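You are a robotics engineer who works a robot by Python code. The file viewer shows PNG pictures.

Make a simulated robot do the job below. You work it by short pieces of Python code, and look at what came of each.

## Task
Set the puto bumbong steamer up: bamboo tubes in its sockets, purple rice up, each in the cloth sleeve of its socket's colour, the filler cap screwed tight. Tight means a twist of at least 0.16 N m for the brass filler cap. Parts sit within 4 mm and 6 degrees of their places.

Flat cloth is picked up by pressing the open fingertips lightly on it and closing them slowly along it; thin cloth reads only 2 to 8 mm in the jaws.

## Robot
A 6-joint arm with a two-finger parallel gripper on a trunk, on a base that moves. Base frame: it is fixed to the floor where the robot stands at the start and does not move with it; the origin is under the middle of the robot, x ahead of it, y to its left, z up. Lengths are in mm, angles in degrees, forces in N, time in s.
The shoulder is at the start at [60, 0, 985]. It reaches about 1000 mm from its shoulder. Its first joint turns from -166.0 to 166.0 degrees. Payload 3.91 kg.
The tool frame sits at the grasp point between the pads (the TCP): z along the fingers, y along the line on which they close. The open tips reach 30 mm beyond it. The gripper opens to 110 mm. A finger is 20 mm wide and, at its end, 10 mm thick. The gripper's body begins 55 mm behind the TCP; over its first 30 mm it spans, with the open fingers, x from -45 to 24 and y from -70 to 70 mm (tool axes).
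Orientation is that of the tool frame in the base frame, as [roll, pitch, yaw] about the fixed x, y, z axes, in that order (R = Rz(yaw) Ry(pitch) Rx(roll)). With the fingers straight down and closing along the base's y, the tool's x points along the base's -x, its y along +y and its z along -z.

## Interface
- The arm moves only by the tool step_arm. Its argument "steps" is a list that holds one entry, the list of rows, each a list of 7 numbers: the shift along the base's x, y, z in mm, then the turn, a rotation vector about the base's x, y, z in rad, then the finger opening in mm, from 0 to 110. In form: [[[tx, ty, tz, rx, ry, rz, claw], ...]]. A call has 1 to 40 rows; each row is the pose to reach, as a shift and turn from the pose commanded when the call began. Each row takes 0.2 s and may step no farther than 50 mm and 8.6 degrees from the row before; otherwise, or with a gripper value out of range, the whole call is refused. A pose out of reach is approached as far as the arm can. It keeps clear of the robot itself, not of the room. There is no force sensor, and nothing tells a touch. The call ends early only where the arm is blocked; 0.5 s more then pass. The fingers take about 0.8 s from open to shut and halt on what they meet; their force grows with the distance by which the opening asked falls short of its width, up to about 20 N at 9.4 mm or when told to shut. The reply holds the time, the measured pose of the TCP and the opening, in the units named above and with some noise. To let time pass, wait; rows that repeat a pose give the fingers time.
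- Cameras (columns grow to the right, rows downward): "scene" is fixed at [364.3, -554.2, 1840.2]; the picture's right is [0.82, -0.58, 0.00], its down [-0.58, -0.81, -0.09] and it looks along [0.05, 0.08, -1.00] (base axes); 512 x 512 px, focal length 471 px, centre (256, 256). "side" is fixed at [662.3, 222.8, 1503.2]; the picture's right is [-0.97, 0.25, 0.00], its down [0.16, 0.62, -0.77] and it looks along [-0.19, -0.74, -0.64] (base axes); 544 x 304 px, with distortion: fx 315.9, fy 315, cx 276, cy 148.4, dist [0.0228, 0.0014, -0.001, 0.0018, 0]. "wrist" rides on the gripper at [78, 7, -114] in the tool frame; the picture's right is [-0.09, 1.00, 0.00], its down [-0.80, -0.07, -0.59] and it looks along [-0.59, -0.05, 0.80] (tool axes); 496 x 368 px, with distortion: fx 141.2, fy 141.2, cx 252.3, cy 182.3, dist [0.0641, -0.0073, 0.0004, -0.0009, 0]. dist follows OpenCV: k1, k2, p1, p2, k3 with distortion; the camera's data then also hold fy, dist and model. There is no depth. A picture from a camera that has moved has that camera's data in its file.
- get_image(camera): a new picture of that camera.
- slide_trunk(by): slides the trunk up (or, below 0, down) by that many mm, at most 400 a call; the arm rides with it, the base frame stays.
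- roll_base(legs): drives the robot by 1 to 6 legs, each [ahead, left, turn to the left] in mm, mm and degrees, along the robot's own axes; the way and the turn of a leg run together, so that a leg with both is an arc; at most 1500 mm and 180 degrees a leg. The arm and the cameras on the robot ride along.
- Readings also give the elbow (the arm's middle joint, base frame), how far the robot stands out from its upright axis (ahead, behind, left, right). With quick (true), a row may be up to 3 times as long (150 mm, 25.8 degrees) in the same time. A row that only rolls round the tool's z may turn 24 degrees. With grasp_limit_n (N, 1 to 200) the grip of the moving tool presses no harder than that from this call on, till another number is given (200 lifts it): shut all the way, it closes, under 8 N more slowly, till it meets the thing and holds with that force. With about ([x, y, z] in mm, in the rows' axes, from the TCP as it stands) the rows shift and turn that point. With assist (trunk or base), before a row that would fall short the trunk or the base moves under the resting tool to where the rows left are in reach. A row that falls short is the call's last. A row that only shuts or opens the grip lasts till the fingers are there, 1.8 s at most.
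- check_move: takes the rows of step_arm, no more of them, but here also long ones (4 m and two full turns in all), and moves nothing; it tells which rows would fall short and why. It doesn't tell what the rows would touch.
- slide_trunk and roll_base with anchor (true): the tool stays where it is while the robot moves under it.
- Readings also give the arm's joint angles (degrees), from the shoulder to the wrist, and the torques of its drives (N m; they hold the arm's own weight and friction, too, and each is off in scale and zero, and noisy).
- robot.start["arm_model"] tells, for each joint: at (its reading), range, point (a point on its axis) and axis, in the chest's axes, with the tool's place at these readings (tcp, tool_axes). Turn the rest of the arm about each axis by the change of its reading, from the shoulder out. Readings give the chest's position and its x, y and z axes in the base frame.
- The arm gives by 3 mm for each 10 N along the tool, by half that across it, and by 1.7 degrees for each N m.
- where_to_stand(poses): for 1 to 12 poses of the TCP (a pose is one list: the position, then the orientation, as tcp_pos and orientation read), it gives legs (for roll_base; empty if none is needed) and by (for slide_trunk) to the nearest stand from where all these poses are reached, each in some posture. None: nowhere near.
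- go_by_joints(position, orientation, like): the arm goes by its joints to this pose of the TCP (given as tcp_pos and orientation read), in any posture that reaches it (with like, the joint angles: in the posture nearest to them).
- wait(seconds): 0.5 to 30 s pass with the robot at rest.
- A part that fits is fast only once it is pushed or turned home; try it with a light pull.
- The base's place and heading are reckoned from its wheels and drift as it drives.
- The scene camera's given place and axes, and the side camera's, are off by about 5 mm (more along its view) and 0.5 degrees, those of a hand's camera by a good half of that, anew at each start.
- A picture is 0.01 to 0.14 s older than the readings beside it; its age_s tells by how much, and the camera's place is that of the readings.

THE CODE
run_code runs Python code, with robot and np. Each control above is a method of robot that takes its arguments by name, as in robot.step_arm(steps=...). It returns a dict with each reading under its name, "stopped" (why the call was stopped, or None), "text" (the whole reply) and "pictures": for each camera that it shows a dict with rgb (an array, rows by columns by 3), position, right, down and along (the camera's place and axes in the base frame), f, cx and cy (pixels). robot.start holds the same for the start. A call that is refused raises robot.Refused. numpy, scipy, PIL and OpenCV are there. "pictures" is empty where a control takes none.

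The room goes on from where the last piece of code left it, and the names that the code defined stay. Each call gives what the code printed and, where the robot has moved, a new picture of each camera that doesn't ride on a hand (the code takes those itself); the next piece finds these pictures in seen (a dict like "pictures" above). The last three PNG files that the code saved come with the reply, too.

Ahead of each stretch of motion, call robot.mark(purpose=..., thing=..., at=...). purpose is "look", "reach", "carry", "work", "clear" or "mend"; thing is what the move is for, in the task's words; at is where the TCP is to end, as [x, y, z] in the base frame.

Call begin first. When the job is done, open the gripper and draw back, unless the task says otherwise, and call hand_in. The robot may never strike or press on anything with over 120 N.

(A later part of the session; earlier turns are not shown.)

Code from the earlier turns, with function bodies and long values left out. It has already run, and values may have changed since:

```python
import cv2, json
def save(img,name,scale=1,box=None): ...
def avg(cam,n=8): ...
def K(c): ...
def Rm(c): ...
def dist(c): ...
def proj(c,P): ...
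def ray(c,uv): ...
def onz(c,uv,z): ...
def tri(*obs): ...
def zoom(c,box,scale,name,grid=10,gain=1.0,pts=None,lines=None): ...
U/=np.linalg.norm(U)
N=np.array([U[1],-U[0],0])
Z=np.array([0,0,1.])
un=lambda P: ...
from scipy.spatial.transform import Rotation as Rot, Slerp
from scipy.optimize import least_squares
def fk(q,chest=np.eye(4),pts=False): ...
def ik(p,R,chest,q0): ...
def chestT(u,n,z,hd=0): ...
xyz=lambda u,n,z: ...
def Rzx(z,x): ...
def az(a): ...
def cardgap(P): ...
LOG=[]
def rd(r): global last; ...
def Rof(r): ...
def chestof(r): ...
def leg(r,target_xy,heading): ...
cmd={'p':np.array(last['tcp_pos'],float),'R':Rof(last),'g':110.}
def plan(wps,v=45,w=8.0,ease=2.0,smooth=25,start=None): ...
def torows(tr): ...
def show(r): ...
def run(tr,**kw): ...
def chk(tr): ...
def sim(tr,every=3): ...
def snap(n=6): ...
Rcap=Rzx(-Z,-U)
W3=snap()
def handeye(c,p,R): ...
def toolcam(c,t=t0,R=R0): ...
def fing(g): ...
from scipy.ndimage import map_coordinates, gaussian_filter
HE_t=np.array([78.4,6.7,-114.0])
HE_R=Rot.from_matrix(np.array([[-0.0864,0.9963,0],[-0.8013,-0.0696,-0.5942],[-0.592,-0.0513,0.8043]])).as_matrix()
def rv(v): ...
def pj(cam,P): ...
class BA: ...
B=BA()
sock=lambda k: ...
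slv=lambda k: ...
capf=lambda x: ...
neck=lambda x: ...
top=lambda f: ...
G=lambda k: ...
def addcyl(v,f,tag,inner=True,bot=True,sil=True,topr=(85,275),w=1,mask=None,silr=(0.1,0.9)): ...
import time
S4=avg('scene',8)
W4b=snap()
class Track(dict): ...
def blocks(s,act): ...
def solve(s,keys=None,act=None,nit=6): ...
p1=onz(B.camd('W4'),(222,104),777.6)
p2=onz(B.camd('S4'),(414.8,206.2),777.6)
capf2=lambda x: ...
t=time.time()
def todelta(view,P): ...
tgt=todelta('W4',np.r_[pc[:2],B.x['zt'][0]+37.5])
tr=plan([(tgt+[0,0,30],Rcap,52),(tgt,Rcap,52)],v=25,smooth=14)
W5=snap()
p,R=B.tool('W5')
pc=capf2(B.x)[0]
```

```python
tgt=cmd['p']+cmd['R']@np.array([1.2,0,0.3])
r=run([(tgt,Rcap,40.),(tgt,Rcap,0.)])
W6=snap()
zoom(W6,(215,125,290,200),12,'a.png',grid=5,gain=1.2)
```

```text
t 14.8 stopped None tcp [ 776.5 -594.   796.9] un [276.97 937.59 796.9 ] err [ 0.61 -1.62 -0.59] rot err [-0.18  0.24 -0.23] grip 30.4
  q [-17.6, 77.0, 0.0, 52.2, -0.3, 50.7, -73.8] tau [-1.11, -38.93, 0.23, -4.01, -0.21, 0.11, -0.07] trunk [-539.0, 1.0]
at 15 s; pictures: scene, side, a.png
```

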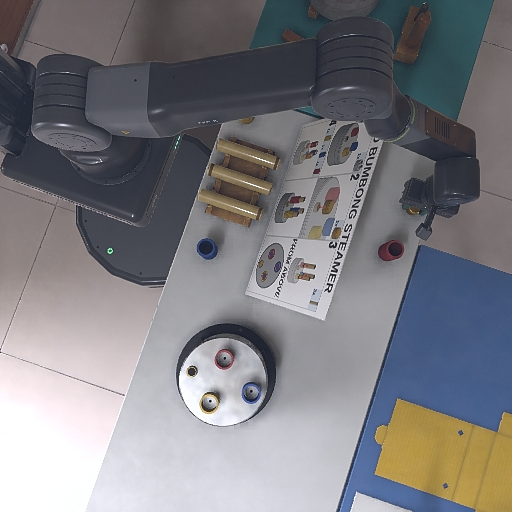

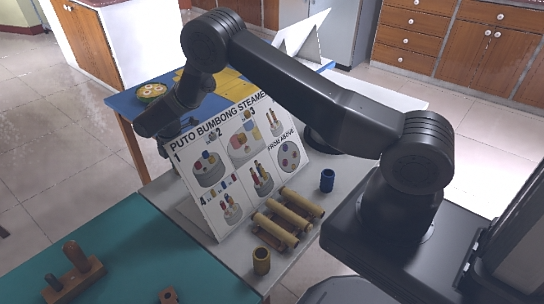

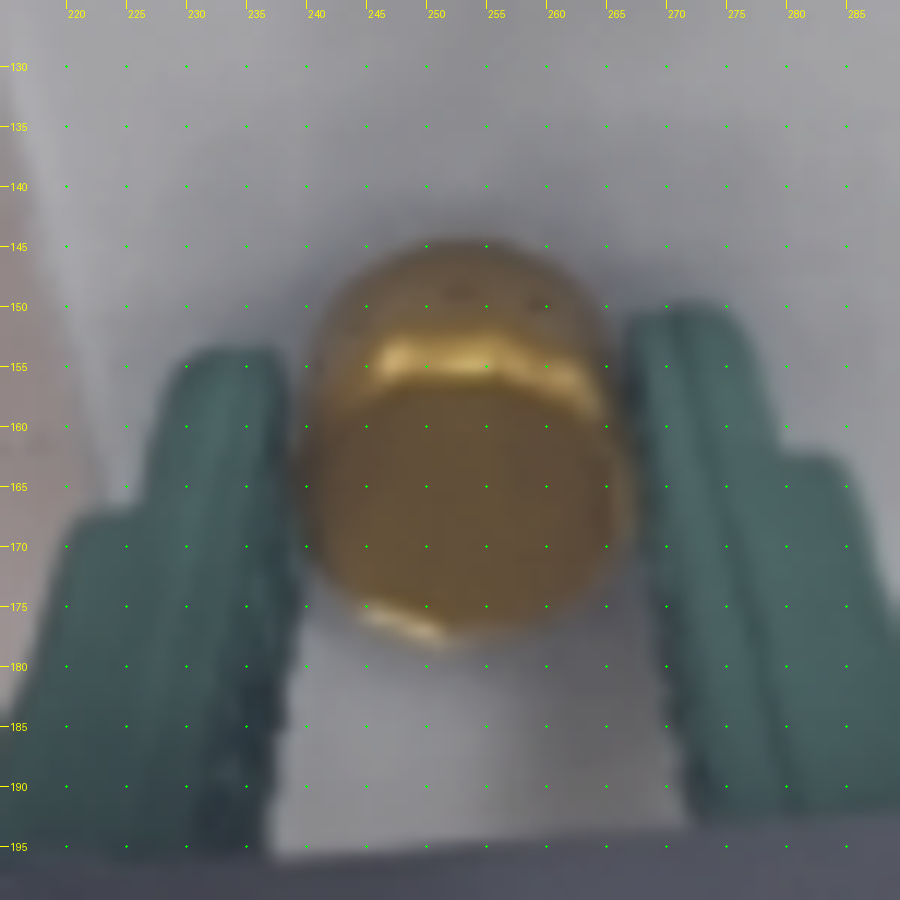

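```python
def Rplace(a,beta): # tool pointing along azimuth a, tilted beta below level, camera underneath
    b=np.radians(beta);return Rzx(np.cos(b)*az(a)-np.sin(b)*Z,-Z)
def Rpick(nd,beta):  # nd: direction from rice end to node end
    b=np.radians(beta);return Rzx(np.sin(b)*nd-np.cos(b)*Z,nd)
for st in [(40,150),(20,140)]:
    C=chestT(*st,1123);print(st)
    for nm,p,R,q0 in [('t2',xyz(213,560,802),Rpick(-N,20),[-25,40,0,110,0,50,-25]),('t3',xyz(150,515,802),Rpick(N,20),[-25,40,0,130,0,0,-155]),('t1',xyz(275,515,802),Rpick(N,20),[-45,40,0,130,0,0,-140]),
      ('B',xyz(-200,695,965),Rplace(-26,20),[26,30,0,130,0,-50,0]),('Y',xyz(-245,625,965),Rplace(-30,20),[30,30,0,130,0,-50,0]),('R',xyz(-160,625,965),Rplace(-22,20),[26,30,0,130,0,-50,0]),('Rhi',xyz(-160,625,1010),Rplace(-22,20),[26,30,0,130,0,-50,0]),
      ('lB',xyz(39,521,837),Rzx(-Z,-N),[0,30,0,130,0,20,0]),('lY',xyz(369,499,837),Rzx(-Z,-N),[-40,30,0,130,0,20,-40]),('lR',xyz(167,912,837),Rzx(-Z,-U),[-10,70,0,50,0,50,-80]),('lRhi',xyz(167,912,1130),Rzx(-Z,-U),[-10,70,0,50,0,50,-80]),
      ('neck',xyz(-210,590,900),Rzx(-Z,az(-53)),[30,30,0,110,0,40,-160])]:
        q,e=ik(p,R,C,q0);T,P=fk(q,C,True);print(' ',nm,q.round(0),round(e,1),'wrist',un(P[5]).round(0),'elbow',un(P[3]).round(0),'card',round(cardgap(P)))
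Rs0=Rzx(-Z,az(-55))
p0=cmd['p']
tr=plan([(p0+[0,0,60],Rcap,0),(xyz(255,905,1110),Rcap,0),(xyz(-85,665,1110),Rs0,0)],smooth=30);sim(tr,2);chk(tr)
```

```text
(40, 150)
  t2 [-30.  65.   0.  92.  15.  42.  17.] 0.0 wrist [213. 630. 995.] elbow [ 226.  527. 1351.] card 157
  t3 [ -38.   66.    0.  120.   30.  -25. -171.] 0.0 wrist [150. 445. 995.] elbow [ 267.  505. 1344.] card 329
  t1 [ -45.   62.    0.  104.   90.  -14. -227.] 0.0 wrist [275. 445. 995.] elbow [ 291.  460. 1372.] card 337
  B [ 16.  57.   0. 112.  11. -59.  -2.] 0.0 wrist [-116.  522. 1035.] elbow [ -51.  530. 1400.] card 276
  Y [ 25.  57.   0. 119.   5. -66.  -0.] 0.0 wrist [-149.  458. 1035.] elbow [-102.  512. 1398.] card 342
  R [ 15.  58.   0. 125.   7. -73.   0.] 0.0 wrist [ -88.  446. 1035.] elbow [ -45.  539. 1391.] card 332
  Rhi [ 15.  49.   0. 127.   8. -65.  -1.] 0.0 wrist [ -88.  446. 1080.] elbow [ -33.  492. 1444.] card 346
  lB [-12.  56.   0. 120.   0.   4.  12.] 0.0 wrist [  39.  521. 1042.] elbow [ 108.  532. 1405.] card 263
  lY [-57.  58.   0.  99.   0.  23.  57.] 0.0 wrist [ 369.  499. 1042.] elbow [ 325.  393. 1393.] card 285
  lR [-15.  79.   0.  38.   0.  63. -75.] 0.0 wrist [ 167.  912. 1042.] elbow [ 151.  608. 1251.] card 84
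  lRhi [-15.  61.   0.  28.   0.  91. -75.] 0.0 wrist [ 167.  912. 1335.] elbow [ 134.  547. 1378.] card 320
  neck [  25.   50.    0.   97.    0.   32. -152.] 0.0 wrist [-210.  590. 1105.] elbow [ -87.  481. 1436.] card 276
(20, 140)
  t2 [-32.  65.   0.  89.  15.  44.  19.] 0.0 wrist [213. 630. 995.] elbow [ 215.  514. 1348.] card 157
  t3 [ -39.   64.    0.  116.   37.  -21. -179.] 0.0 wrist [150. 445. 995.] elbow [ 249.  486. 1353.] card 333
  t1 [ -44.   62.    0.  101.  101.  -14. -239.] 0.0 wrist [275. 445. 995.] elbow [ 267.  454. 1372.] card 338
  B [ 13.  57.   0. 111.  15. -58.  -3.] 0.0 wrist [-116.  522. 1035.] elbow [ -52.  524. 1401.] card 276
  Y [ 21.  57.   0. 118.   9. -66.  -1.] 0.0 wrist [-149.  458. 1035.] elbow [-100.  511. 1399.] card 342
  R [ 10.  58.   0. 124.  12. -72.   1.] 0.0 wrist [ -88.  446. 1035.] elbow [ -38.  534. 1392.] card 333
  Rhi [ 10.  49.   0. 126.  12. -64.  -1.] 0.0 wrist [ -88.  446. 1080.] elbow [ -30.  485. 1445.] card 346
  lB [-15.  56.   0. 118.   0.   6.  15.] 0.0 wrist [  39.  521. 1042.] elbow [ 105.  517. 1405.] card 263
  lY [-58.  59.   0.  95.   0.  26.  57.] 0.0 wrist [ 369.  499. 1042.] elbow [ 309.  384. 1388.] card 285
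  lR [-17.  81.   0.  33.   0.  65. -73.] 0.0 wrist [ 167.  912. 1042.] elbow [ 141.  600. 1237.] card 80
  lRhi [-17.  63.   0.  23.   0.  94. -73.] 0.0 wrist [ 167.  912. 1335.] elbow [ 125.  546. 1361.] card 315
  neck [  22.   50.    0.   97.    0.   32. -149.] 0.0 wrist [-210.  590. 1105.] elbow [ -93.  476. 1436.] card 276
0 [277. 936. 809.] q [-18.  76.   0.  53.   0.  51. -74.] e 0.0 card 98 wrist [ 277.  936. 1014.]
2 [275. 932. 887.] q [-17.  68.   0.  56.   0.  56. -74.] e 0.0 card 145 wrist [ 275.  932. 1092.]
4 [267. 922. 975.] q [-17.  59.   0.  59.   0.  63. -75.] e 0.0 card 203 wrist [ 267.  921. 1180.]
6 [ 258.  910. 1064.] q [-17.  51.   0.  58.   0.  71. -75.] e 0.0 card 272 wrist [ 258.  910. 1269.]
8 [ 207.  871. 1110.] q [-13.  43.   0.  65.   0.  72. -84.] e 0.0 card 300 wrist [ 207.  871. 1315.]
10 [ 134.  820. 1110.] q [ -6.  36.   0.  76.   0.  67. -98.] e 0.0 card 289 wrist [ 134.  820. 1315.]
12 [  61.  768. 1110.] q [   2.   32.    0.   84.    0.   64. -114.] e 0.0 card 287 wrist [  61.  768. 1315.]
14 [ -12.  717. 1110.] q [  12.   28.    0.   89.    0.   63. -132.] e 0.0 card 295 wrist [ -12.  717. 1315.]
16 [ -76.  671. 1110.] q [  22.   27.    0.   91.    0.   62. -148.] e 0.0 card 312 wrist [ -76.  671. 1315.]
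17 [ -85.  665. 1110.] q [  23.   27.    0.   91.    0.   62. -150.] e 0.0 card 316 wrist [ -85.  665. 1315.]
max joint step 9.126653689800094
18 rows: every row is in reach
at 15 s; pictures: scene, side
```

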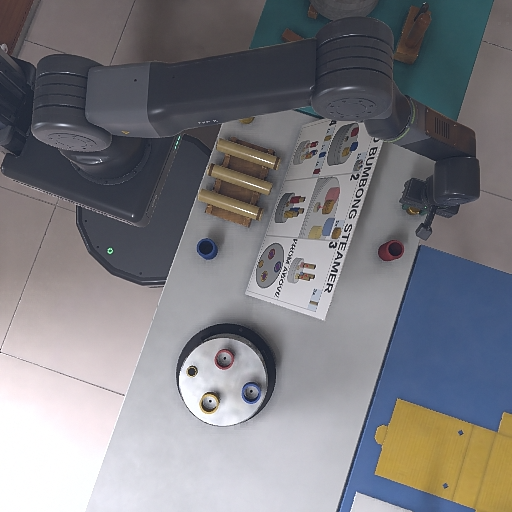

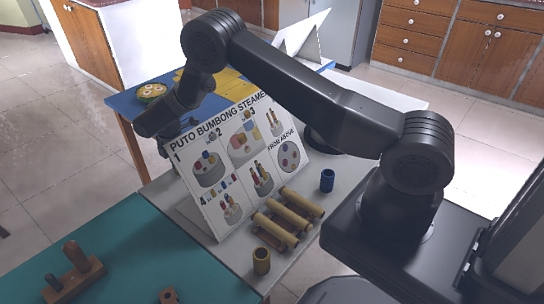

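```python
for st,zc,be in [((40,150),1123,20),((70,150),1123,20),((70,160),1123,25),((90,160),1123,20),((10,150),1123,20),((10,160),1123,25),((40,150),1123,15),((40,150),1000,20),((70,150),900,20)]:
    C=chestT(*st,zc);print(st,zc,be)
    for nm,p,R,q0 in [('t3',xyz(150,515,802),Rpick(N,be),[-25,40,0,130,0,-20,-155]),('t3hi',xyz(150,515,900),Rpick(N,be),[-25,40,0,130,0,-20,-155]),('t1',xyz(275,515,802),Rpick(N,be),[-45,40,0,130,60,-20,160]),('t1hi',xyz(275,515,900),Rpick(N,be),[-45,40,0,130,60,-20,160])]:
        q,e=ik(p,R,C,q0);print('   ',nm,q.round(0),end='')
    print()
```

```text
(40, 150) 1123 20
    t3 [ -38.   66.    0.  120.   30.  -25. -171.]    t3hi [ -25.   43.    0.  119.   88.   -8. -244.]    t1 [-45.  62.   0. 104.  90. -14. 133.]    t1hi [-38.  45.   0. 110. 126. -15.  89.]
(70, 150) 1123 20
    t3 [ -33.   67.    0.  123.   23.  -29. -169.]    t3hi [ -24.   44.    0.  121.   68.   -9. -224.]    t1 [-44.  62.   0. 107.  74. -14. 149.]    t1hi [-35.  44.   0. 112. 120. -13.  92.]
(70, 160) 1123 25
    t3 [ -36.   71.    0.  126.   23.  -39. -165.]    t3hi [ -34.   47.    0.  128.   40.  -22. -187.]    t1 [-51.  64.   0. 111.  60. -22. 170.]    t1hi [-43.  45.   0. 114.  98. -17. 122.]
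(90, 160) 1123 20
    t3 [ -30.   69.    0.  126.   18.  -33. -167.]    t3hi [ -27.   45.    0.  127.   43.  -13. -197.]    t1 [-46.  63.   0. 112.  59. -17. 166.]    t1hi [-34.  44.   0. 115. 112. -12. 100.]
(10, 150) 1123 20
    t3 [ -41.   65.    0.  116.   39.  -21. -178.]    t3hi [ -28.   43.    0.  117.  101.   -9. -255.]    t1 [-46.  62.   0. 101. 103. -15. 121.]    t1hi [-41.  46.   0. 107. 132. -18.  87.]
(10, 160) 1123 25
    t3 [ -46.   67.    0.  120.   37.  -30. -170.]    t3hi [ -39.   45.    0.  121.   70.  -16. -213.]    t1 [-53.  63.   0. 103.  86. -20. 144.]    t1hi [-47.  46.   0. 108. 114. -20. 108.]
(40, 150) 1123 15
    t3 [ -35.   64.    0.  118.   32.  -16. -177.]    t3hi [ -15.   43.    0.  119.  130.   -5. -296.]    t1 [-39.  61.   0. 103. 113. -10. 104.]    t1hi [-34.  45.   0. 110. 145. -15.  67.]
(40, 150) 1000 20
    t3 [ -19.   38.    0.  120.  114.   -7. -276.]    t3hi [-33.  21.   0. 135. -57.  13. -92.]    t1 [-37.  41.   0. 111. 135. -17.  80.]    t1hi [-35.  26.   0. 112. 156. -28.  55.]
(70, 150) 900 20
    t3 [-27.  20.   0. 137. -57.  11. -98.]    t3hi [ -33.    3.    0.  124.  -18.   38. -134.]    t1 [-30.  23.   0. 115. 157. -26.  50.]    t1hi [-29.  10.   0. 110. 166. -43.  38.]
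at 15 s; pictures: none, as the robot has not moved
```

```python
robot.mark(purpose='carry',thing='filler cap',at=[172,-598,905])
Rs0=Rzx(-Z,az(-46))
tr=plan([(p0+[0,0,60],Rcap,0),(xyz(255,905,1110),Rcap,0),(xyz(-85,660,1110),Rs0,0)],smooth=30)
r=run(tr)
if not r['stopped'] and r['grip_width']>25:
    W7=snap()
    rb=last
    L=leg(r,xyz(40,155,0),r['robot x, y, heading'][2]);print(L)
    r=rd(robot.roll_base(legs=[L]));print(r['text'])
    cmd.update(p=np.array(r['tcp_pos']),R=Rof(r))
    W8=snap()
    zoom(W8,(0,0,496,260),2.4,'a.png',grid=20,gain=1.1,pts=[proj(W8,f(B.x)[0])[0] for f in (sock('R'),sock('B'),sock('Y'),neck)])
```

```text
t 19.4 stopped None tcp [ 322.1 -583.6 1107.1] un [ -83.92  661.28 1107.1 ] err [ 1.63 -0.4  -2.9 ] rot err [ 0.26 -0.25 -0.13] grip 30.4
  q [23.0, 26.9, 0.0, 91.6, 0.2, 61.6, -158.8] tau [-0.17, -22.35, 0.01, -5.3, -0.74, -0.07, 0.01] trunk [-539.0, 1.0]
[-70.13957957162707, -125.02209728267994, 0.0]
t: 21.1
tcp_pos: [175.2, -595.5, 1108.8]
orientation: [-179.8, 0.3, -100.1]
grip_width: 30.4
joint angles: [23.1, 26.9, 0.0, 91.6, 0.2, 61.7, -158.9]
joint torques: [-0.15, -22.4, -0.02, -5.69, -0.63, -0.08, 0.01]
elbow: [185.8, -295.5, 1532.5]
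trunk travel left (down, up): [-539.0, 1.0]
robot x, y, heading: [120.0, -99.0, -55.7]
stands out: [522.0, 280.0, 280.0, 319.0]
chest position: [118.7, -100.0, 1123.0]
chest axes: [[0.562, -0.8271, -0.0007], [0.8271, 0.562, 0.0008], [-0.0003, -0.0011, 1.0]]
at 21 s; pictures: scene, side, a.png
```

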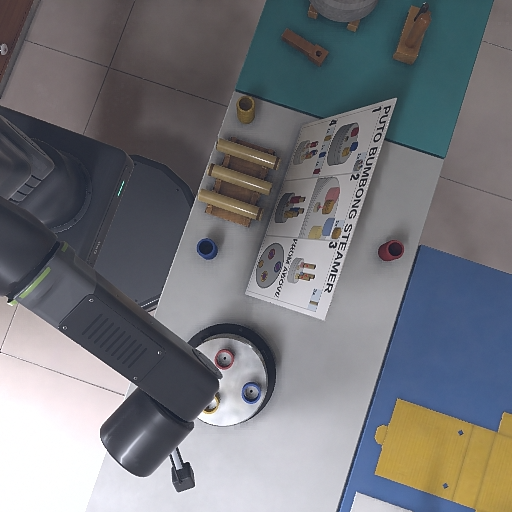

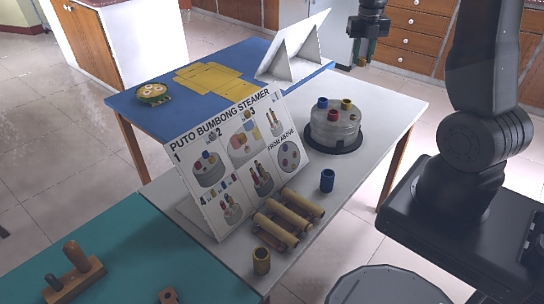

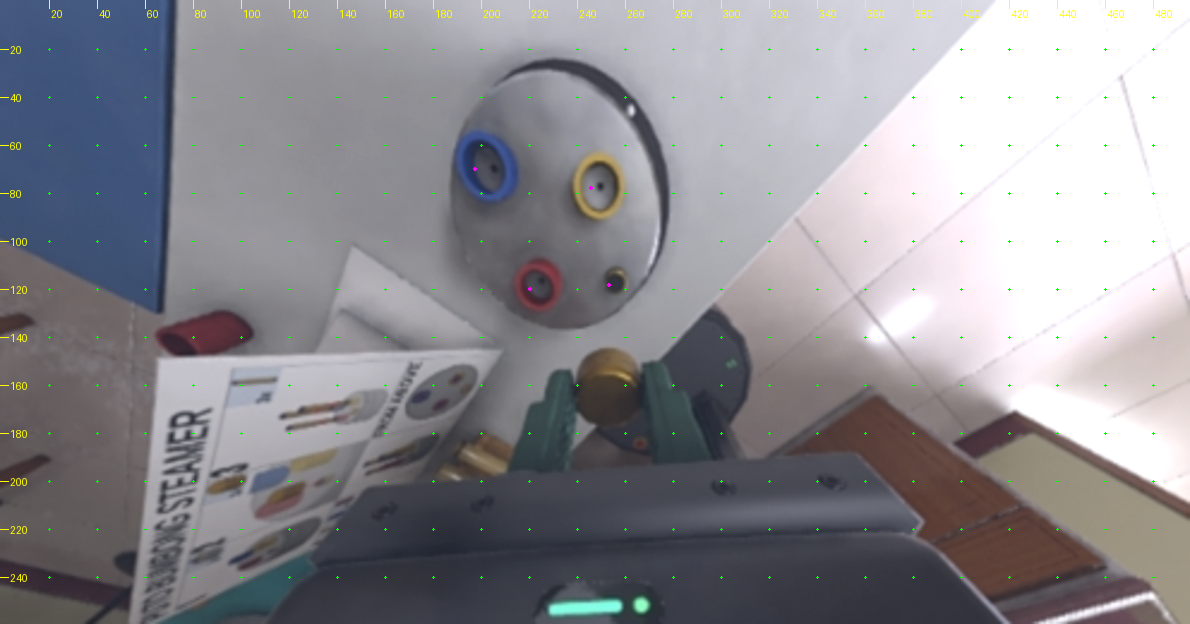

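```python
B.stand['B']=np.array([120,-99,0.]);B.par('odoB',np.zeros(6),np.array([10,10,.4,1,.04,.04]))
B.view('W7',W7,'wrist','A');B.view('W8',W8,'wrist','B')
def blob(c,uv,r=2.5):
    g=gaussian_filter(c['rgb'].astype(float).mean(-1),.6);uv=np.array(uv,float)
    Y,X=np.mgrid[int(uv[1])-6:int(uv[1])+8,int(uv[0])-6:int(uv[0])+8];v=g[Y,X]
    j=np.argmin(np.where(np.hypot(X-uv[0],Y-uv[1])<2.2,v,999));uv=np.array([X.flat[j],Y.flat[j]],float)
    m=np.hypot(X-uv[0],Y-uv[1])<r+.6
    f=lambda p:(p[2]+p[5]*(X-uv[0])+p[6]*(Y-uv[1])-p[3]*np.exp(-((X-p[0])**2+(Y-p[1])**2)/2/p[4]**2)-v)[m]
    return least_squares(f,[*uv,v[m].max(),np.ptp(v[m]),1.2,0,0]).x[:2]
hole=lambda k:(lambda x:np.r_[x['s'+k],x['zh']]);B.par('zh',868,5)
for v,uvs in {'S0':[(224.3,357.6),(250.7,390.6),(209.6,400.5)],'W8':[(225,116.5),(205,69.5),(249.6,77)]}.items():
    for k,uv in zip('RBY',uvs):
        b=blob(B.views[v]['c'],uv);print(v,k,b);B.pt(v,hole(k),b,0.25,'h'+k)
B.pt('W8',top(neck),(255.5,117.3),.7,'neck');B.pt('W8',G('cardBR'),(208.5,145.3),.7,'cardBR');B.pt('W8',G('cardTR'),(65,148.5),.7,'cardTR')
print(B.solve())
for k in 'RBY':
    addcyl('W8',sock(k),'s'+k,sil=False,bot=False,topr=(0,360))
for rad in (1.5,1.2):
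    B.detect(rad,only=lambda it:it['view']=='W8');print(B.solve())
B.rep()
B.draw('W8',(180,45,285,140),10,'a.png')
B.draw('W7',(100,20,330,200),5,'b.png')
```

```text
S0 R [224.43 357.73]
S0 B [250.81 390.72]
S0 Y [209.82 400.62]
W8 R [225.54 116.4 ]
W8 B [205.44  69.72]
W8 Y [249.67  77.29]
174.2
188.6
187.3
he [-2.7  -0.35 -1.03  0.1  -0.12  0.31] +- [0.65 0.38 1.06 0.1  0.12 0.13]
scene [-6.12  1.68  4.57 -0.27 -0.12  0.02] +- [2.5  2.38 1.96 0.12 0.13 0.15]
side [ 0.91  1.84 -4.81 -0.15  0.06  0.04] +- [2.15 1.75 2.41 0.14 0.1  0.15]
odoA [ 1.9  -1.66  0.03  0.32 -0.   -0.  ] +- [1.68 1.6  0.29 0.15 0.02 0.02]
zt [760.85] +- [1.53]
sock [896.55  18.82  14.6   27.84] +- [1.46 0.1  0.11 0.43]
slv [67.06 20.54 14.76] +- [0.54 0.09 0.13]
capd [19.22 15.58] +- [0.74 0.14]
sR [ 240.33 -615.33] +- [1.58 1.44]
sB [ 246.03 -700.35] +- [1.74 1.57]
sY [ 167.07 -668.42] +- [1.73 1.6 ]
lB [ 337.08 -400.69] +- [1.24 1.08]
lY [ 592.87 -186.82] +- [1.2  0.98]
lR [ 670.54 -640.56] +- [1.75 1.51]
cap [ 807.73 -537.12] +- [1.7  1.59]
neck [ 172.03 -597.5   880.13   11.  ] +- [ 1.77  1.66  2.37 20.  ]
cardBR [ 348.68 -530.44  766.44] +- [1.68 1.67 2.53]
cardTL [ 776.51 -404.53 1024.81] +- [1.96 1.73 2.11]
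cardTR [ 437.2  -654.24 1023.35] +- [1.76 1.57 1.64]
cardBL [ 688.16 -284.58  763.96] +- [2.03 1.75 2.99]
fing [ 1.18 -0.24  0.  ] +- [0.32 0.21 0.49]
cap2 [ 780.93 -593.12] +- [1.75 1.56]
odoB [ 1.32 -4.02 -0.09  0.32  0.01  0.01] +- [2.73 1.93 0.38 0.22 0.04 0.04]
zh [867.75] +- [1.8]
at 21 s; pictures: a.png, b.png
```

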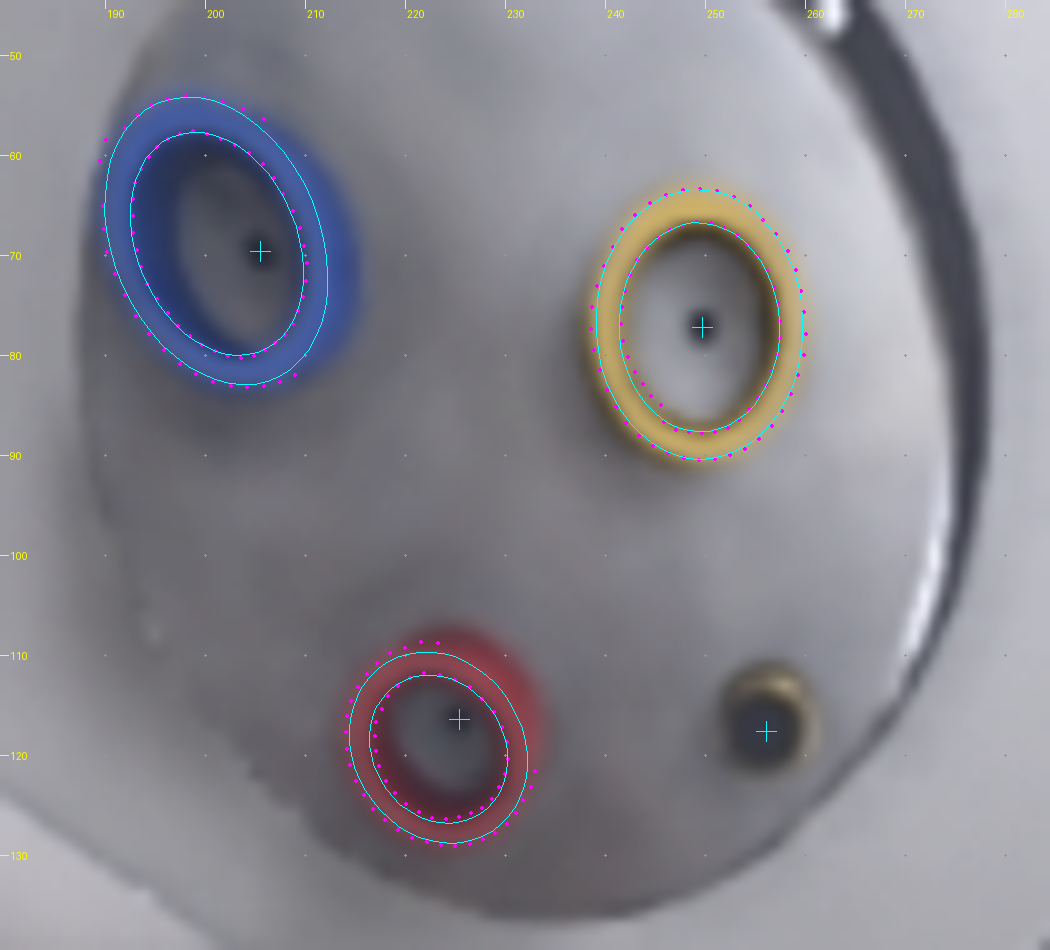

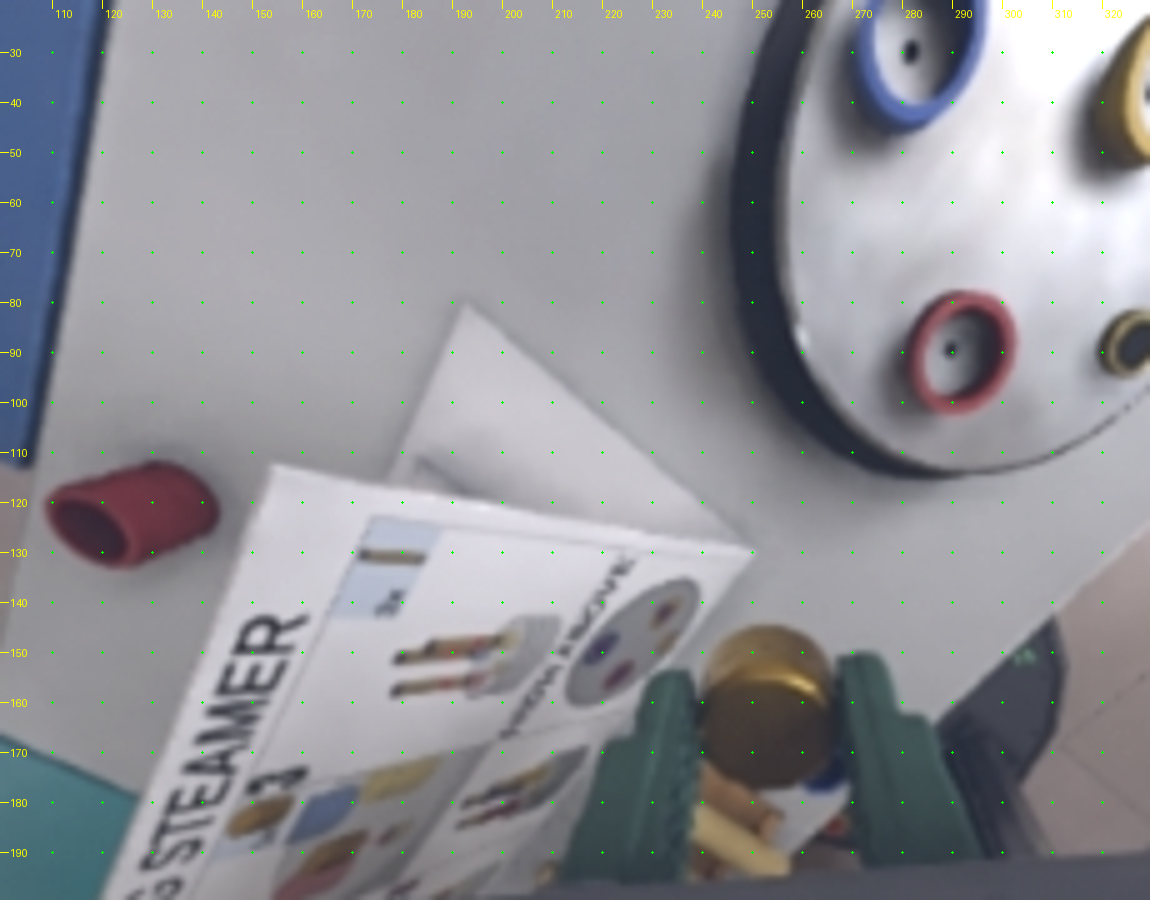

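```python
for k,uv in zip('RB',[(289.7,89.3),(281.6,29.8)]):B.pt('W7',hole(k),blob(W7,uv),0.25,'h'+k)
B.pt('W7',G('cardBR'),(250.7,129.8),.7,'cardBR');B.pt('W7',G('cardTR'),(154,112.3),.7,'cardTR')
print(B.solve())
addcyl('W7',sock('R'),'sR',sil=False,bot=False,topr=(0,360));addcyl('W7',sock('B'),'sB',sil=False,bot=False,topr=(0,360));addcyl('W7',slv('R'),'lR')
B.par('nk',[10.5,8.2],2)
neck=lambda x:(x['neck'][:3],Z,x['nk'][0],x['nk'][1],x['neck'][2]-x['zh'][0])
for v in ['S0','W7','W8','W2']:addcyl(v,neck,'neck',sil=False,bot=False,topr=(90,270))
for rad in (1.5,1.0):
    B.detect(rad,only=lambda it:it['view']=='W7' or it['tag']=='neck');print(B.solve())
B.rep(['he','neck','nk','zh','sock','odoB'])
B.views['W8']['c']['cmdp']=cmd['p'].copy()
tgt=todelta('W8',B.x['neck'][:3]+[0,0,105]);print(tgt)
r=run(plan([(tgt,Rs0,0)],v=40));W9=snap()
B.view('W9',W9,'wrist','B')
addcyl('W9',neck,'neck',sil=False,bot=True,topr=(90,270))
for k in 'RBY':addcyl('W9',sock(k),'s'+k,sil=False,bot=False,topr=(0,360) if k=='Y' else (85,275))
B.detect(2,only=lambda it:it['view']=='W9')
B.draw('W9',(150,10,300,185),6,'a.png');B.draw('W9',(230,115,280,165),16,'b.png')
```

```text
188.4
230.3
213.2
he [-2.7  -0.36 -1.29  0.05 -0.09  0.37] +- [0.61 0.32 0.94 0.08 0.1  0.1 ]
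neck [ 171.67 -597.25  882.88   11.  ] +- [ 1.33  1.28  1.48 20.  ]
nk [7.95 7.78] +- [0.21 0.17]
zh [868.47] +- [1.53]
sock [896.73  18.83  14.67  27.69] +- [1.29 0.09 0.09 0.42]
odoB [-0.62 -3.17 -0.18  0.48  0.02  0.  ] +- [2.36 1.72 0.38 0.21 0.04 0.04]
[ 168.4  -594.27  988.74]
t 22.7 stopped None tcp [ 167.8 -595.4  987.5] un [-215.51  579.84  987.5 ] err [-0.6  -1.13 -1.24] rot err [ 0.13  0.18 -0.23] grip 30.4
  q [23.7, 38.9, 0.0, 98.2, -0.3, 43.0, -159.2] tau [-0.7, -25.96, -0.12, -3.98, -0.43, -0.11, 0.05] trunk [-539.0, 1.0]
at 23 s; pictures: scene, side, a.png, b.png
```

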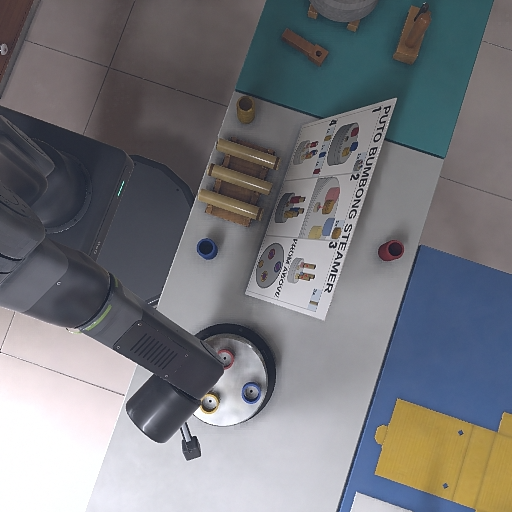

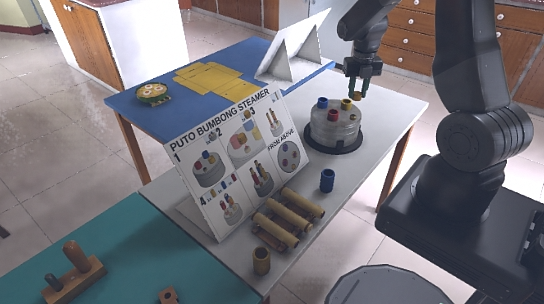

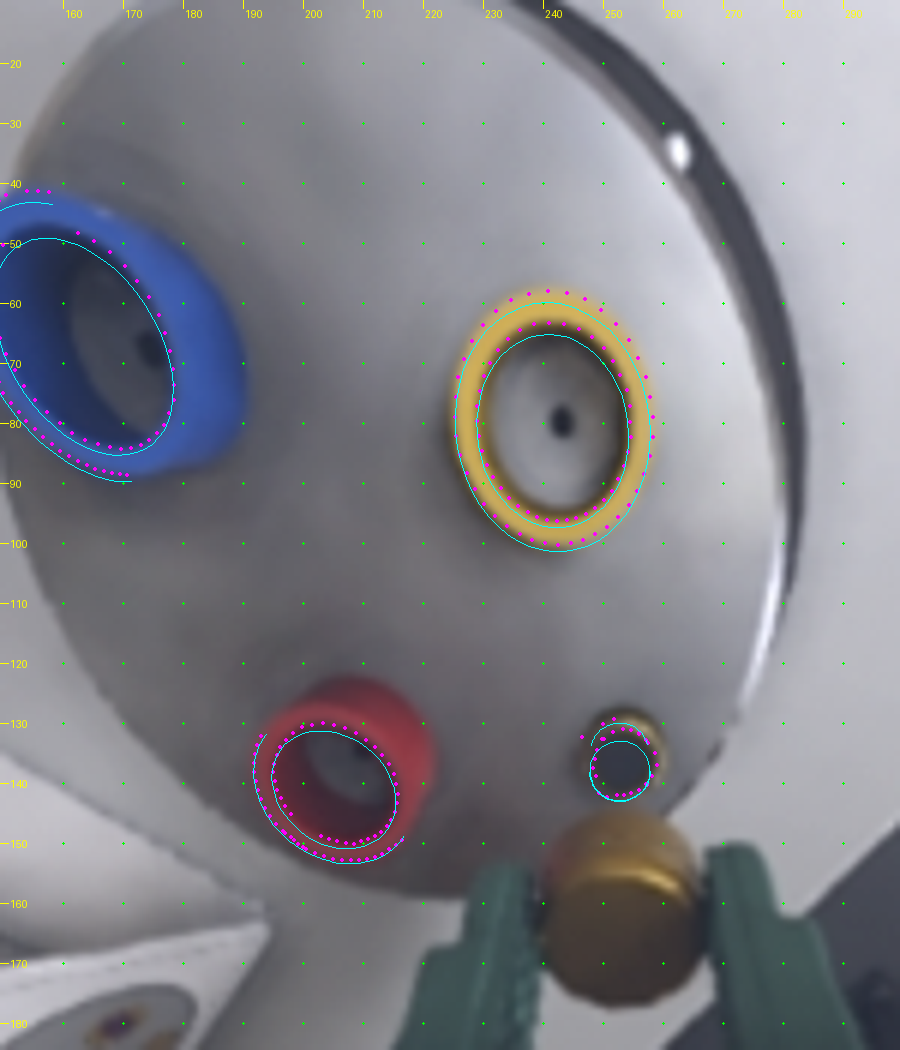

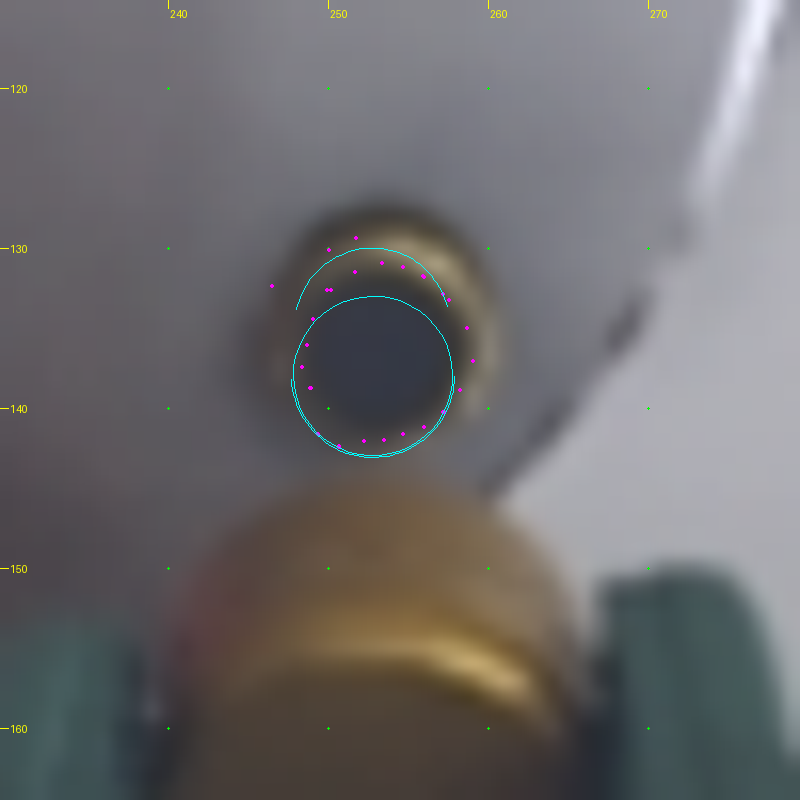

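```python
B.items=[i for i in B.items if not(i['tag']=='neck' and i['kind']!='in')]
B.x['nk']=np.array([11.,8.]);B.x0['nk']=B.x['nk'].copy()
B.pt('W9',hole('Y'),blob(W9,(243,79.7),3.5),.25,'hY')
print(B.solve())
for rad in (1.8,1.2,1.0):
    B.detect(rad,only=lambda it:it['view']=='W9' or it['tag']=='neck');print(B.solve())
B.rep(['he','neck','nk','zh','sock','odoB','v_W8','v_W9'])
p,R=B.tool('W9');print('neck in tool',R.T@(B.x['neck'][:3]-p),'up',R.T@Z)
def ring(C,r,a=Z,n=60):
    e1=np.cross(a,[.3,.5,.81]);e1/=np.linalg.norm(e1);e2=np.cross(a,e1);t=np.linspace(0,2*np.pi,n);return C+r*(np.outer(np.cos(t),e1)+np.outer(np.sin(t),e2))
def drawneck(v,box,sc,name):
    c=B.cam(v);C=B.x['neck'][:3];C0=np.r_[C[:2],B.x['zh']]
    zoom(c[2],box,sc,name,grid=5,lines=[pj(c,ring(C,B.x['nk'][1])),pj(c,ring(C,11)),pj(c,ring(C0,11))])
drawneck('W9',(238,120,268,150),22,'a.png');drawneck('W7',(312,74,342,104),22,'b.png');drawneck('D0',(342,106,362,126),30,'c.png')
```

```text
217.8
217.1
215.7
214.9
he [-2.85 -0.38 -1.24  0.05 -0.05  0.37] +- [0.59 0.31 0.94 0.08 0.1  0.1 ]
neck [ 170.98 -597.31  881.55   11.  ] +- [ 1.31  1.28  1.41 20.  ]
nk [11.    7.82] +- [2.   0.14]
zh [868.59] +- [1.48]
sock [896.72  18.87  14.75  27.61] +- [1.22 0.08 0.08 0.41]
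odoB [ 0.7  -2.36 -0.17  0.39  0.02  0.01] +- [2.06 1.59 0.37 0.18 0.04 0.04]
v_W8 [-0.31 -0.45 -0.34 -0.05  0.08  0.03] +- [0.49 0.48 0.5  0.1  0.1  0.1 ]
v_W9 [ 0.31  0.44 -0.03  0.02 -0.02 -0.02] +- [0.49 0.48 0.48 0.11 0.11 0.1 ]
neck in tool [  0.94   1.28 105.16] up [-0.  0. -1.]
at 23 s; pictures: a.png, b.png, c.png
```

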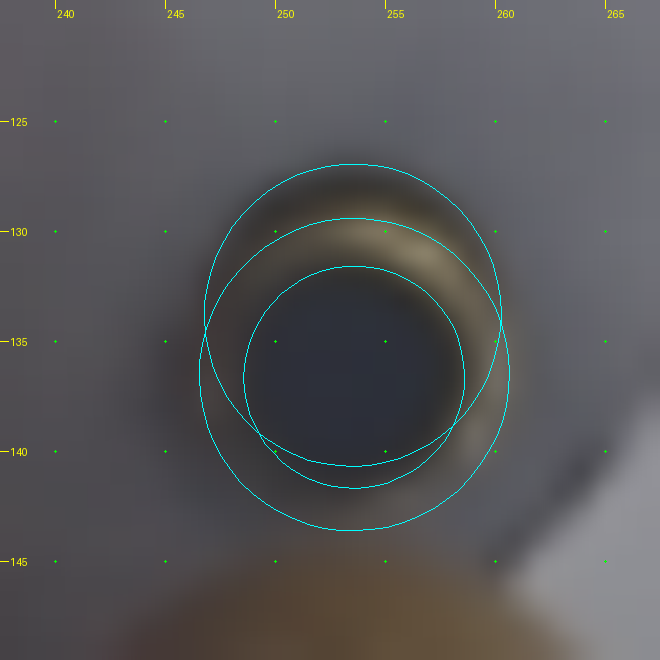

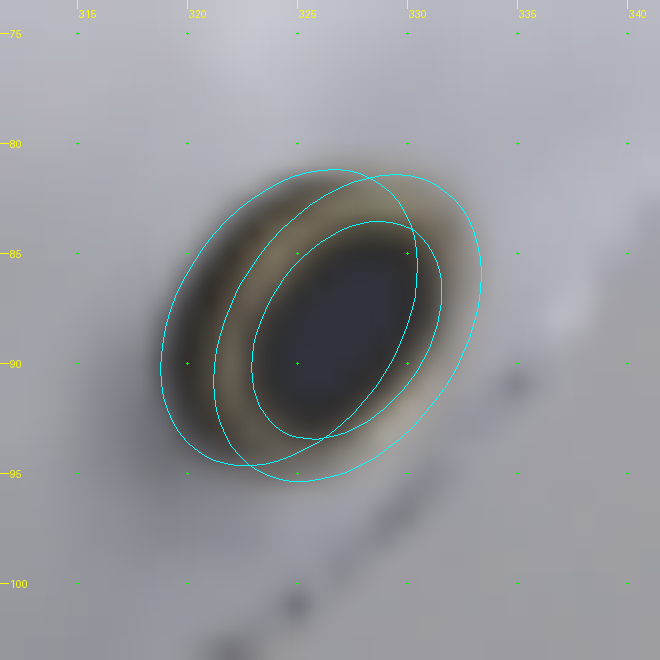

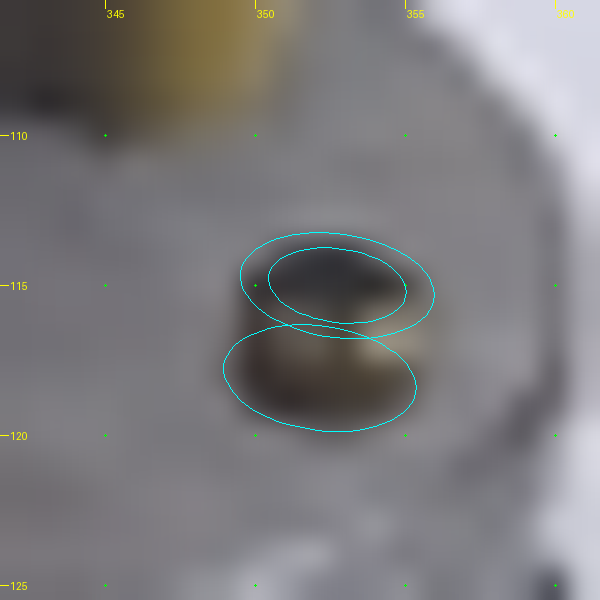

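```python
def inhand(view,key,dims):
    def f(x):
        p,R=B.tool(view,x);v=x[key];a=R@rv([v[3],v[4],0])@np.array([0,0,-1.]);r,ri,h=dims(x)
        return p+R@v[:3],a,r,ri,h
    return f
p5,R5=B.tool('W5');print('before closing',R5.T@(capf2(B.x)[0]-p5))
B.par('capH',[0.3,0,15.8,0,0],[1.5,.3,.7,.3,.3])
capd=lambda x:(x['capd'][1],0,x['capd'][0])
for v in ['W7','W8','W9']:
    f=inhand(v,'capH',capd);B.add(v,f,'bot',-60,60,tag='capH');B.add(v,f,'top',130,230,tag='capH')
for rad in (1.5,1.0):
    B.detect(rad,only=lambda it:it['tag']=='capH');print(B.solve(['capH']))
B.rep(['capH','capd'])
B.draw('W8',(228,135,278,185),14,'a.png')
hb=B.x['capH'][2]+B.x['capd'][0]
p,R=B.tool('W9');nk=B.x['neck'][:3]
tgt=todelta('W9',nk+[0,0,hb-4]-R@np.r_[B.x['capH'][:2],0]);print(tgt,hb)
Rs1=Rot.from_rotvec(np.radians([-.15,-.1,0])).as_matrix()@Rs0
robot.mark(purpose='carry',thing='filler cap',at=[float(a) for a in tgt])
tr=plan([(tgt+[0,0,10],Rs1,0)],v=25)+[(tgt+[0,0,6],Rs1,0),(tgt+[0,0,2.5],Rs1,0),(tgt,Rs1,0)]
r=run(tr);W10=snap()
zoom(W10,(130,30,330,200),5,'b.png',grid=10,gain=1.1)
```

```text
before closing [ 1.62  0.11 15.6 ]
6.5
4.7
capH [ 0.67  0.21 16.06 -0.03 -0.01] +- [0.25 0.14 0.43 0.29 0.3 ]
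capd [19.11 15.58] +- [0.73 0.14]
[ 167.07 -594.23  914.76] 35.16752179134494
t 24.7 stopped None tcp [ 166.2 -594.8  913.5] un [-216.44  578.41  913.5 ] err [-0.87 -0.57 -1.26] rot err [ 0.27  0.18 -0.23] grip 30.4
  q [24.0, 48.0, 0.0, 99.0, -0.2, 32.9, -159.5] tau [0.71, -27.66, 0.09, -2.52, -0.37, 0.14, -0.03] trunk [-539.0, 1.0]
at 25 s; pictures: scene, side, a.png, b.png
```

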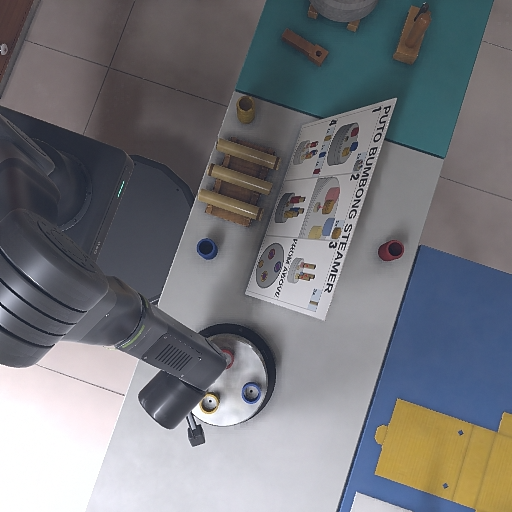

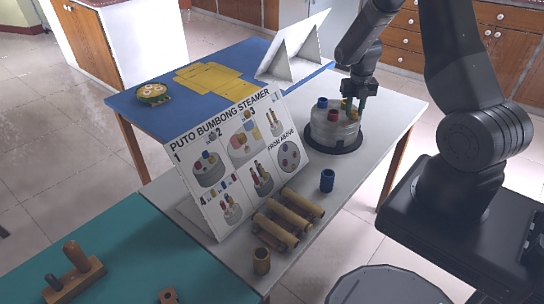

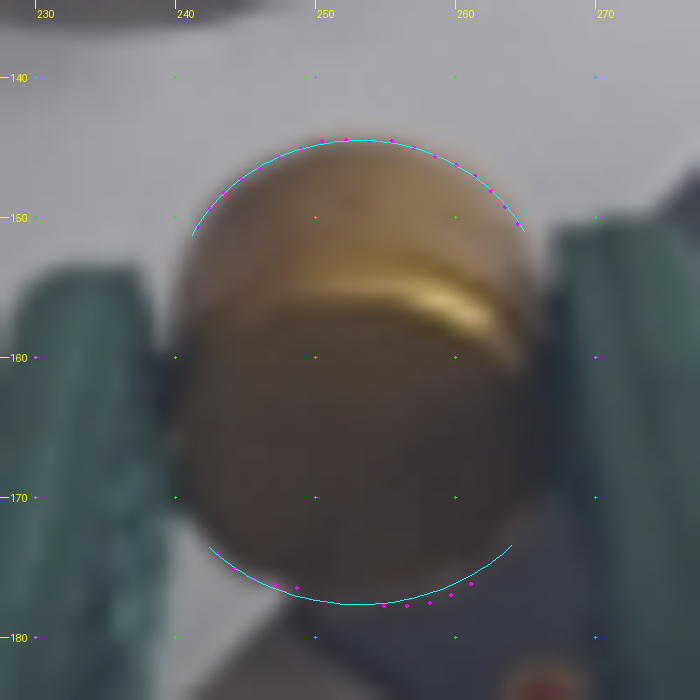

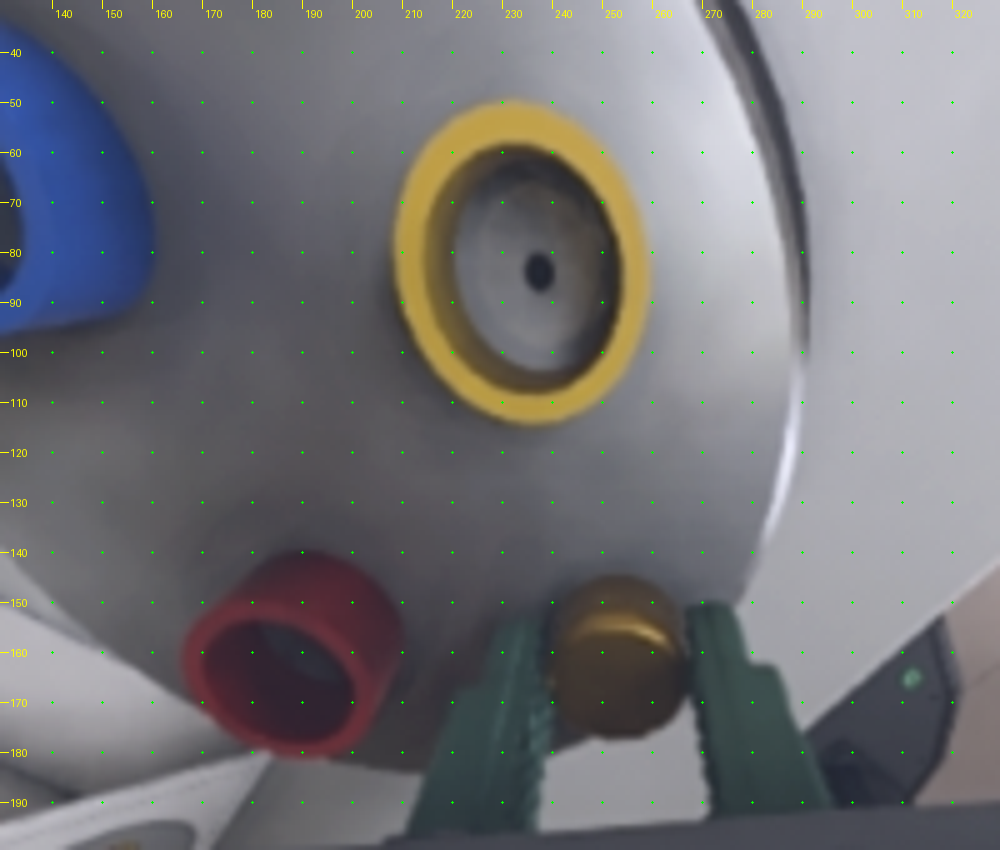

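```python
def autoview(name,c,socks='RBY',holes='',rads=(2.5,1.5,1.0),mask=None,full=False):
    B.view(name,c,'wrist','B')
    for k in socks:
        cam=B.cam(name);g=sock(k)(B.x);d=cam[0]-g[0];near=np.hypot(*d[:2])<21
        uv=pj(cam,g[0][None])[0]
        if (d@cam[1][2])>-20 or not(-10<uv[0]<505 and -10<uv[1]<200): continue
        addcyl(name,sock(k),'s'+k,sil=np.hypot(*d[:2])>70,bot=np.hypot(*d[:2])>45,topr=(0,360) if near else (95,265),mask=mask or gmask(c))
    for rad in rads:
        B.detect(rad,only=lambda it:it['view']==name);B.solve(['v_'+name])
    for k in holes:
        uv=pj(B.cam(name),hole(k)(B.x)[None])[0];B.pt(name,hole(k),blob(c,uv,4),.25,'h'+k)
    if full: print(B.solve())
def gmask(c,g=None):
    # true where the wrist picture is not covered by the gripper
    g=g if g is not None else c.get('g',32)
    h=B.x['he'];cam=(HE_t+h[:3],HE_R@rv(h[3:]).T,c);M=np.ones((368,496),np.uint8)
    for s in(-1,1):
        P=np.array([(x,s*(g/2+y),z) for x in(-11.5,11.5) for y,z in[(-1,32),(13,32),(22,12),(24,-40),(-1,-40)]],float)
        cv2.fillConvexPoly(M,cv2.convexHull(pj(cam,P).round().astype(np.int32)),0)
    cv2.fillPoly(M,[np.array([[150,200],[362,186],[390,215],[460,300],[460,368],[70,368],[70,310],[125,228]],np.int32)],0)
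    return lambda uv:M[np.clip(uv[:,1].round().astype(int),0,367),np.clip(uv[:,0].round().astype(int),0,495)]>0
autoview('W10',W10,holes='Y',full=True)
B.rep(['he','neck','zh','sock','v_W9','v_W10'])
p,R=B.tool('W10');print('neck in tool',R.T@(B.x['neck'][:3]-p),'cap',B.x['capH'],'up',np.degrees(R.T@Z)[:2])
B.draw('W10',(80,20,290,190),5,'a.png')
for l in LOG[-9:]:print(l['tcp_pos'],l['orientation'],l['joint torques'])
```

```text
244.7
he [-2.91 -0.41 -1.34  0.05 -0.03  0.37] +- [0.5  0.29 0.74 0.08 0.09 0.1 ]
neck [ 170.99 -597.37  881.8    11.  ] +- [ 1.29  1.22  1.17 20.  ]
zh [869.01] +- [1.26]
sock [896.98  18.87  14.85  27.73] +- [0.91 0.06 0.06 0.26]
v_W9 [ 0.32  0.35 -0.01  0.01 -0.02 -0.02] +- [0.4  0.39 0.42 0.11 0.11 0.09]
v_W10 [ 0.01  0.13 -0.05 -0.02 -0.01 -0.  ] +- [0.4  0.4  0.43 0.1  0.11 0.09]
neck in tool [ 0.12 -0.29 31.26] cap [ 0.64  0.17 15.96 -0.02 -0.  ] up [-0.09  0.06]
[357.4, -490.0, 1256.0] [-180.0, -0.1, 124.3] [-0.38, -13.02, 0.02, -6.41, -0.74, -0.1, 0.01]
[803.4, -533.0, 960.0] [179.8, 0.0, -144.1] [0.1, -37.84, 0.02, -5.08, -0.6, -0.02, -0.09]
[803.8, -540.3, 834.1] [-180.0, 0.0, -144.0] [0.13, -39.78, -0.06, -4.02, -0.6, -0.1, -0.04]
[777.8, -592.9, 795.9] [-180.0, -0.2, -144.1] [-0.02, -41.4, 0.38, -4.29, -0.58, -0.08, 0.04]
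[776.5, -594.0, 796.9] [-180.0, -0.3, -144.1] [-1.11, -38.93, 0.23, -4.01, -0.21, 0.11, -0.07]
[322.1, -583.6, 1107.1] [-179.8, 0.3, -100.0] [-0.17, -22.35, 0.01, -5.3, -0.74, -0.07, 0.01]
[175.2, -595.5, 1108.8] [-179.8, 0.3, -100.1] [-0.15, -22.4, -0.02, -5.69, -0.63, -0.08, 0.01]
[167.8, -595.4, 987.5] [179.8, 0.1, -100.1] [-0.7, -25.96, -0.12, -3.98, -0.43, -0.11, 0.05]
[166.2, -594.8, 913.5] [179.9, 0.1, -100.1] [0.71, -27.66, 0.09, -2.52, -0.37, 0.14, -0.03]
at 25 s; pictures: a.png
```

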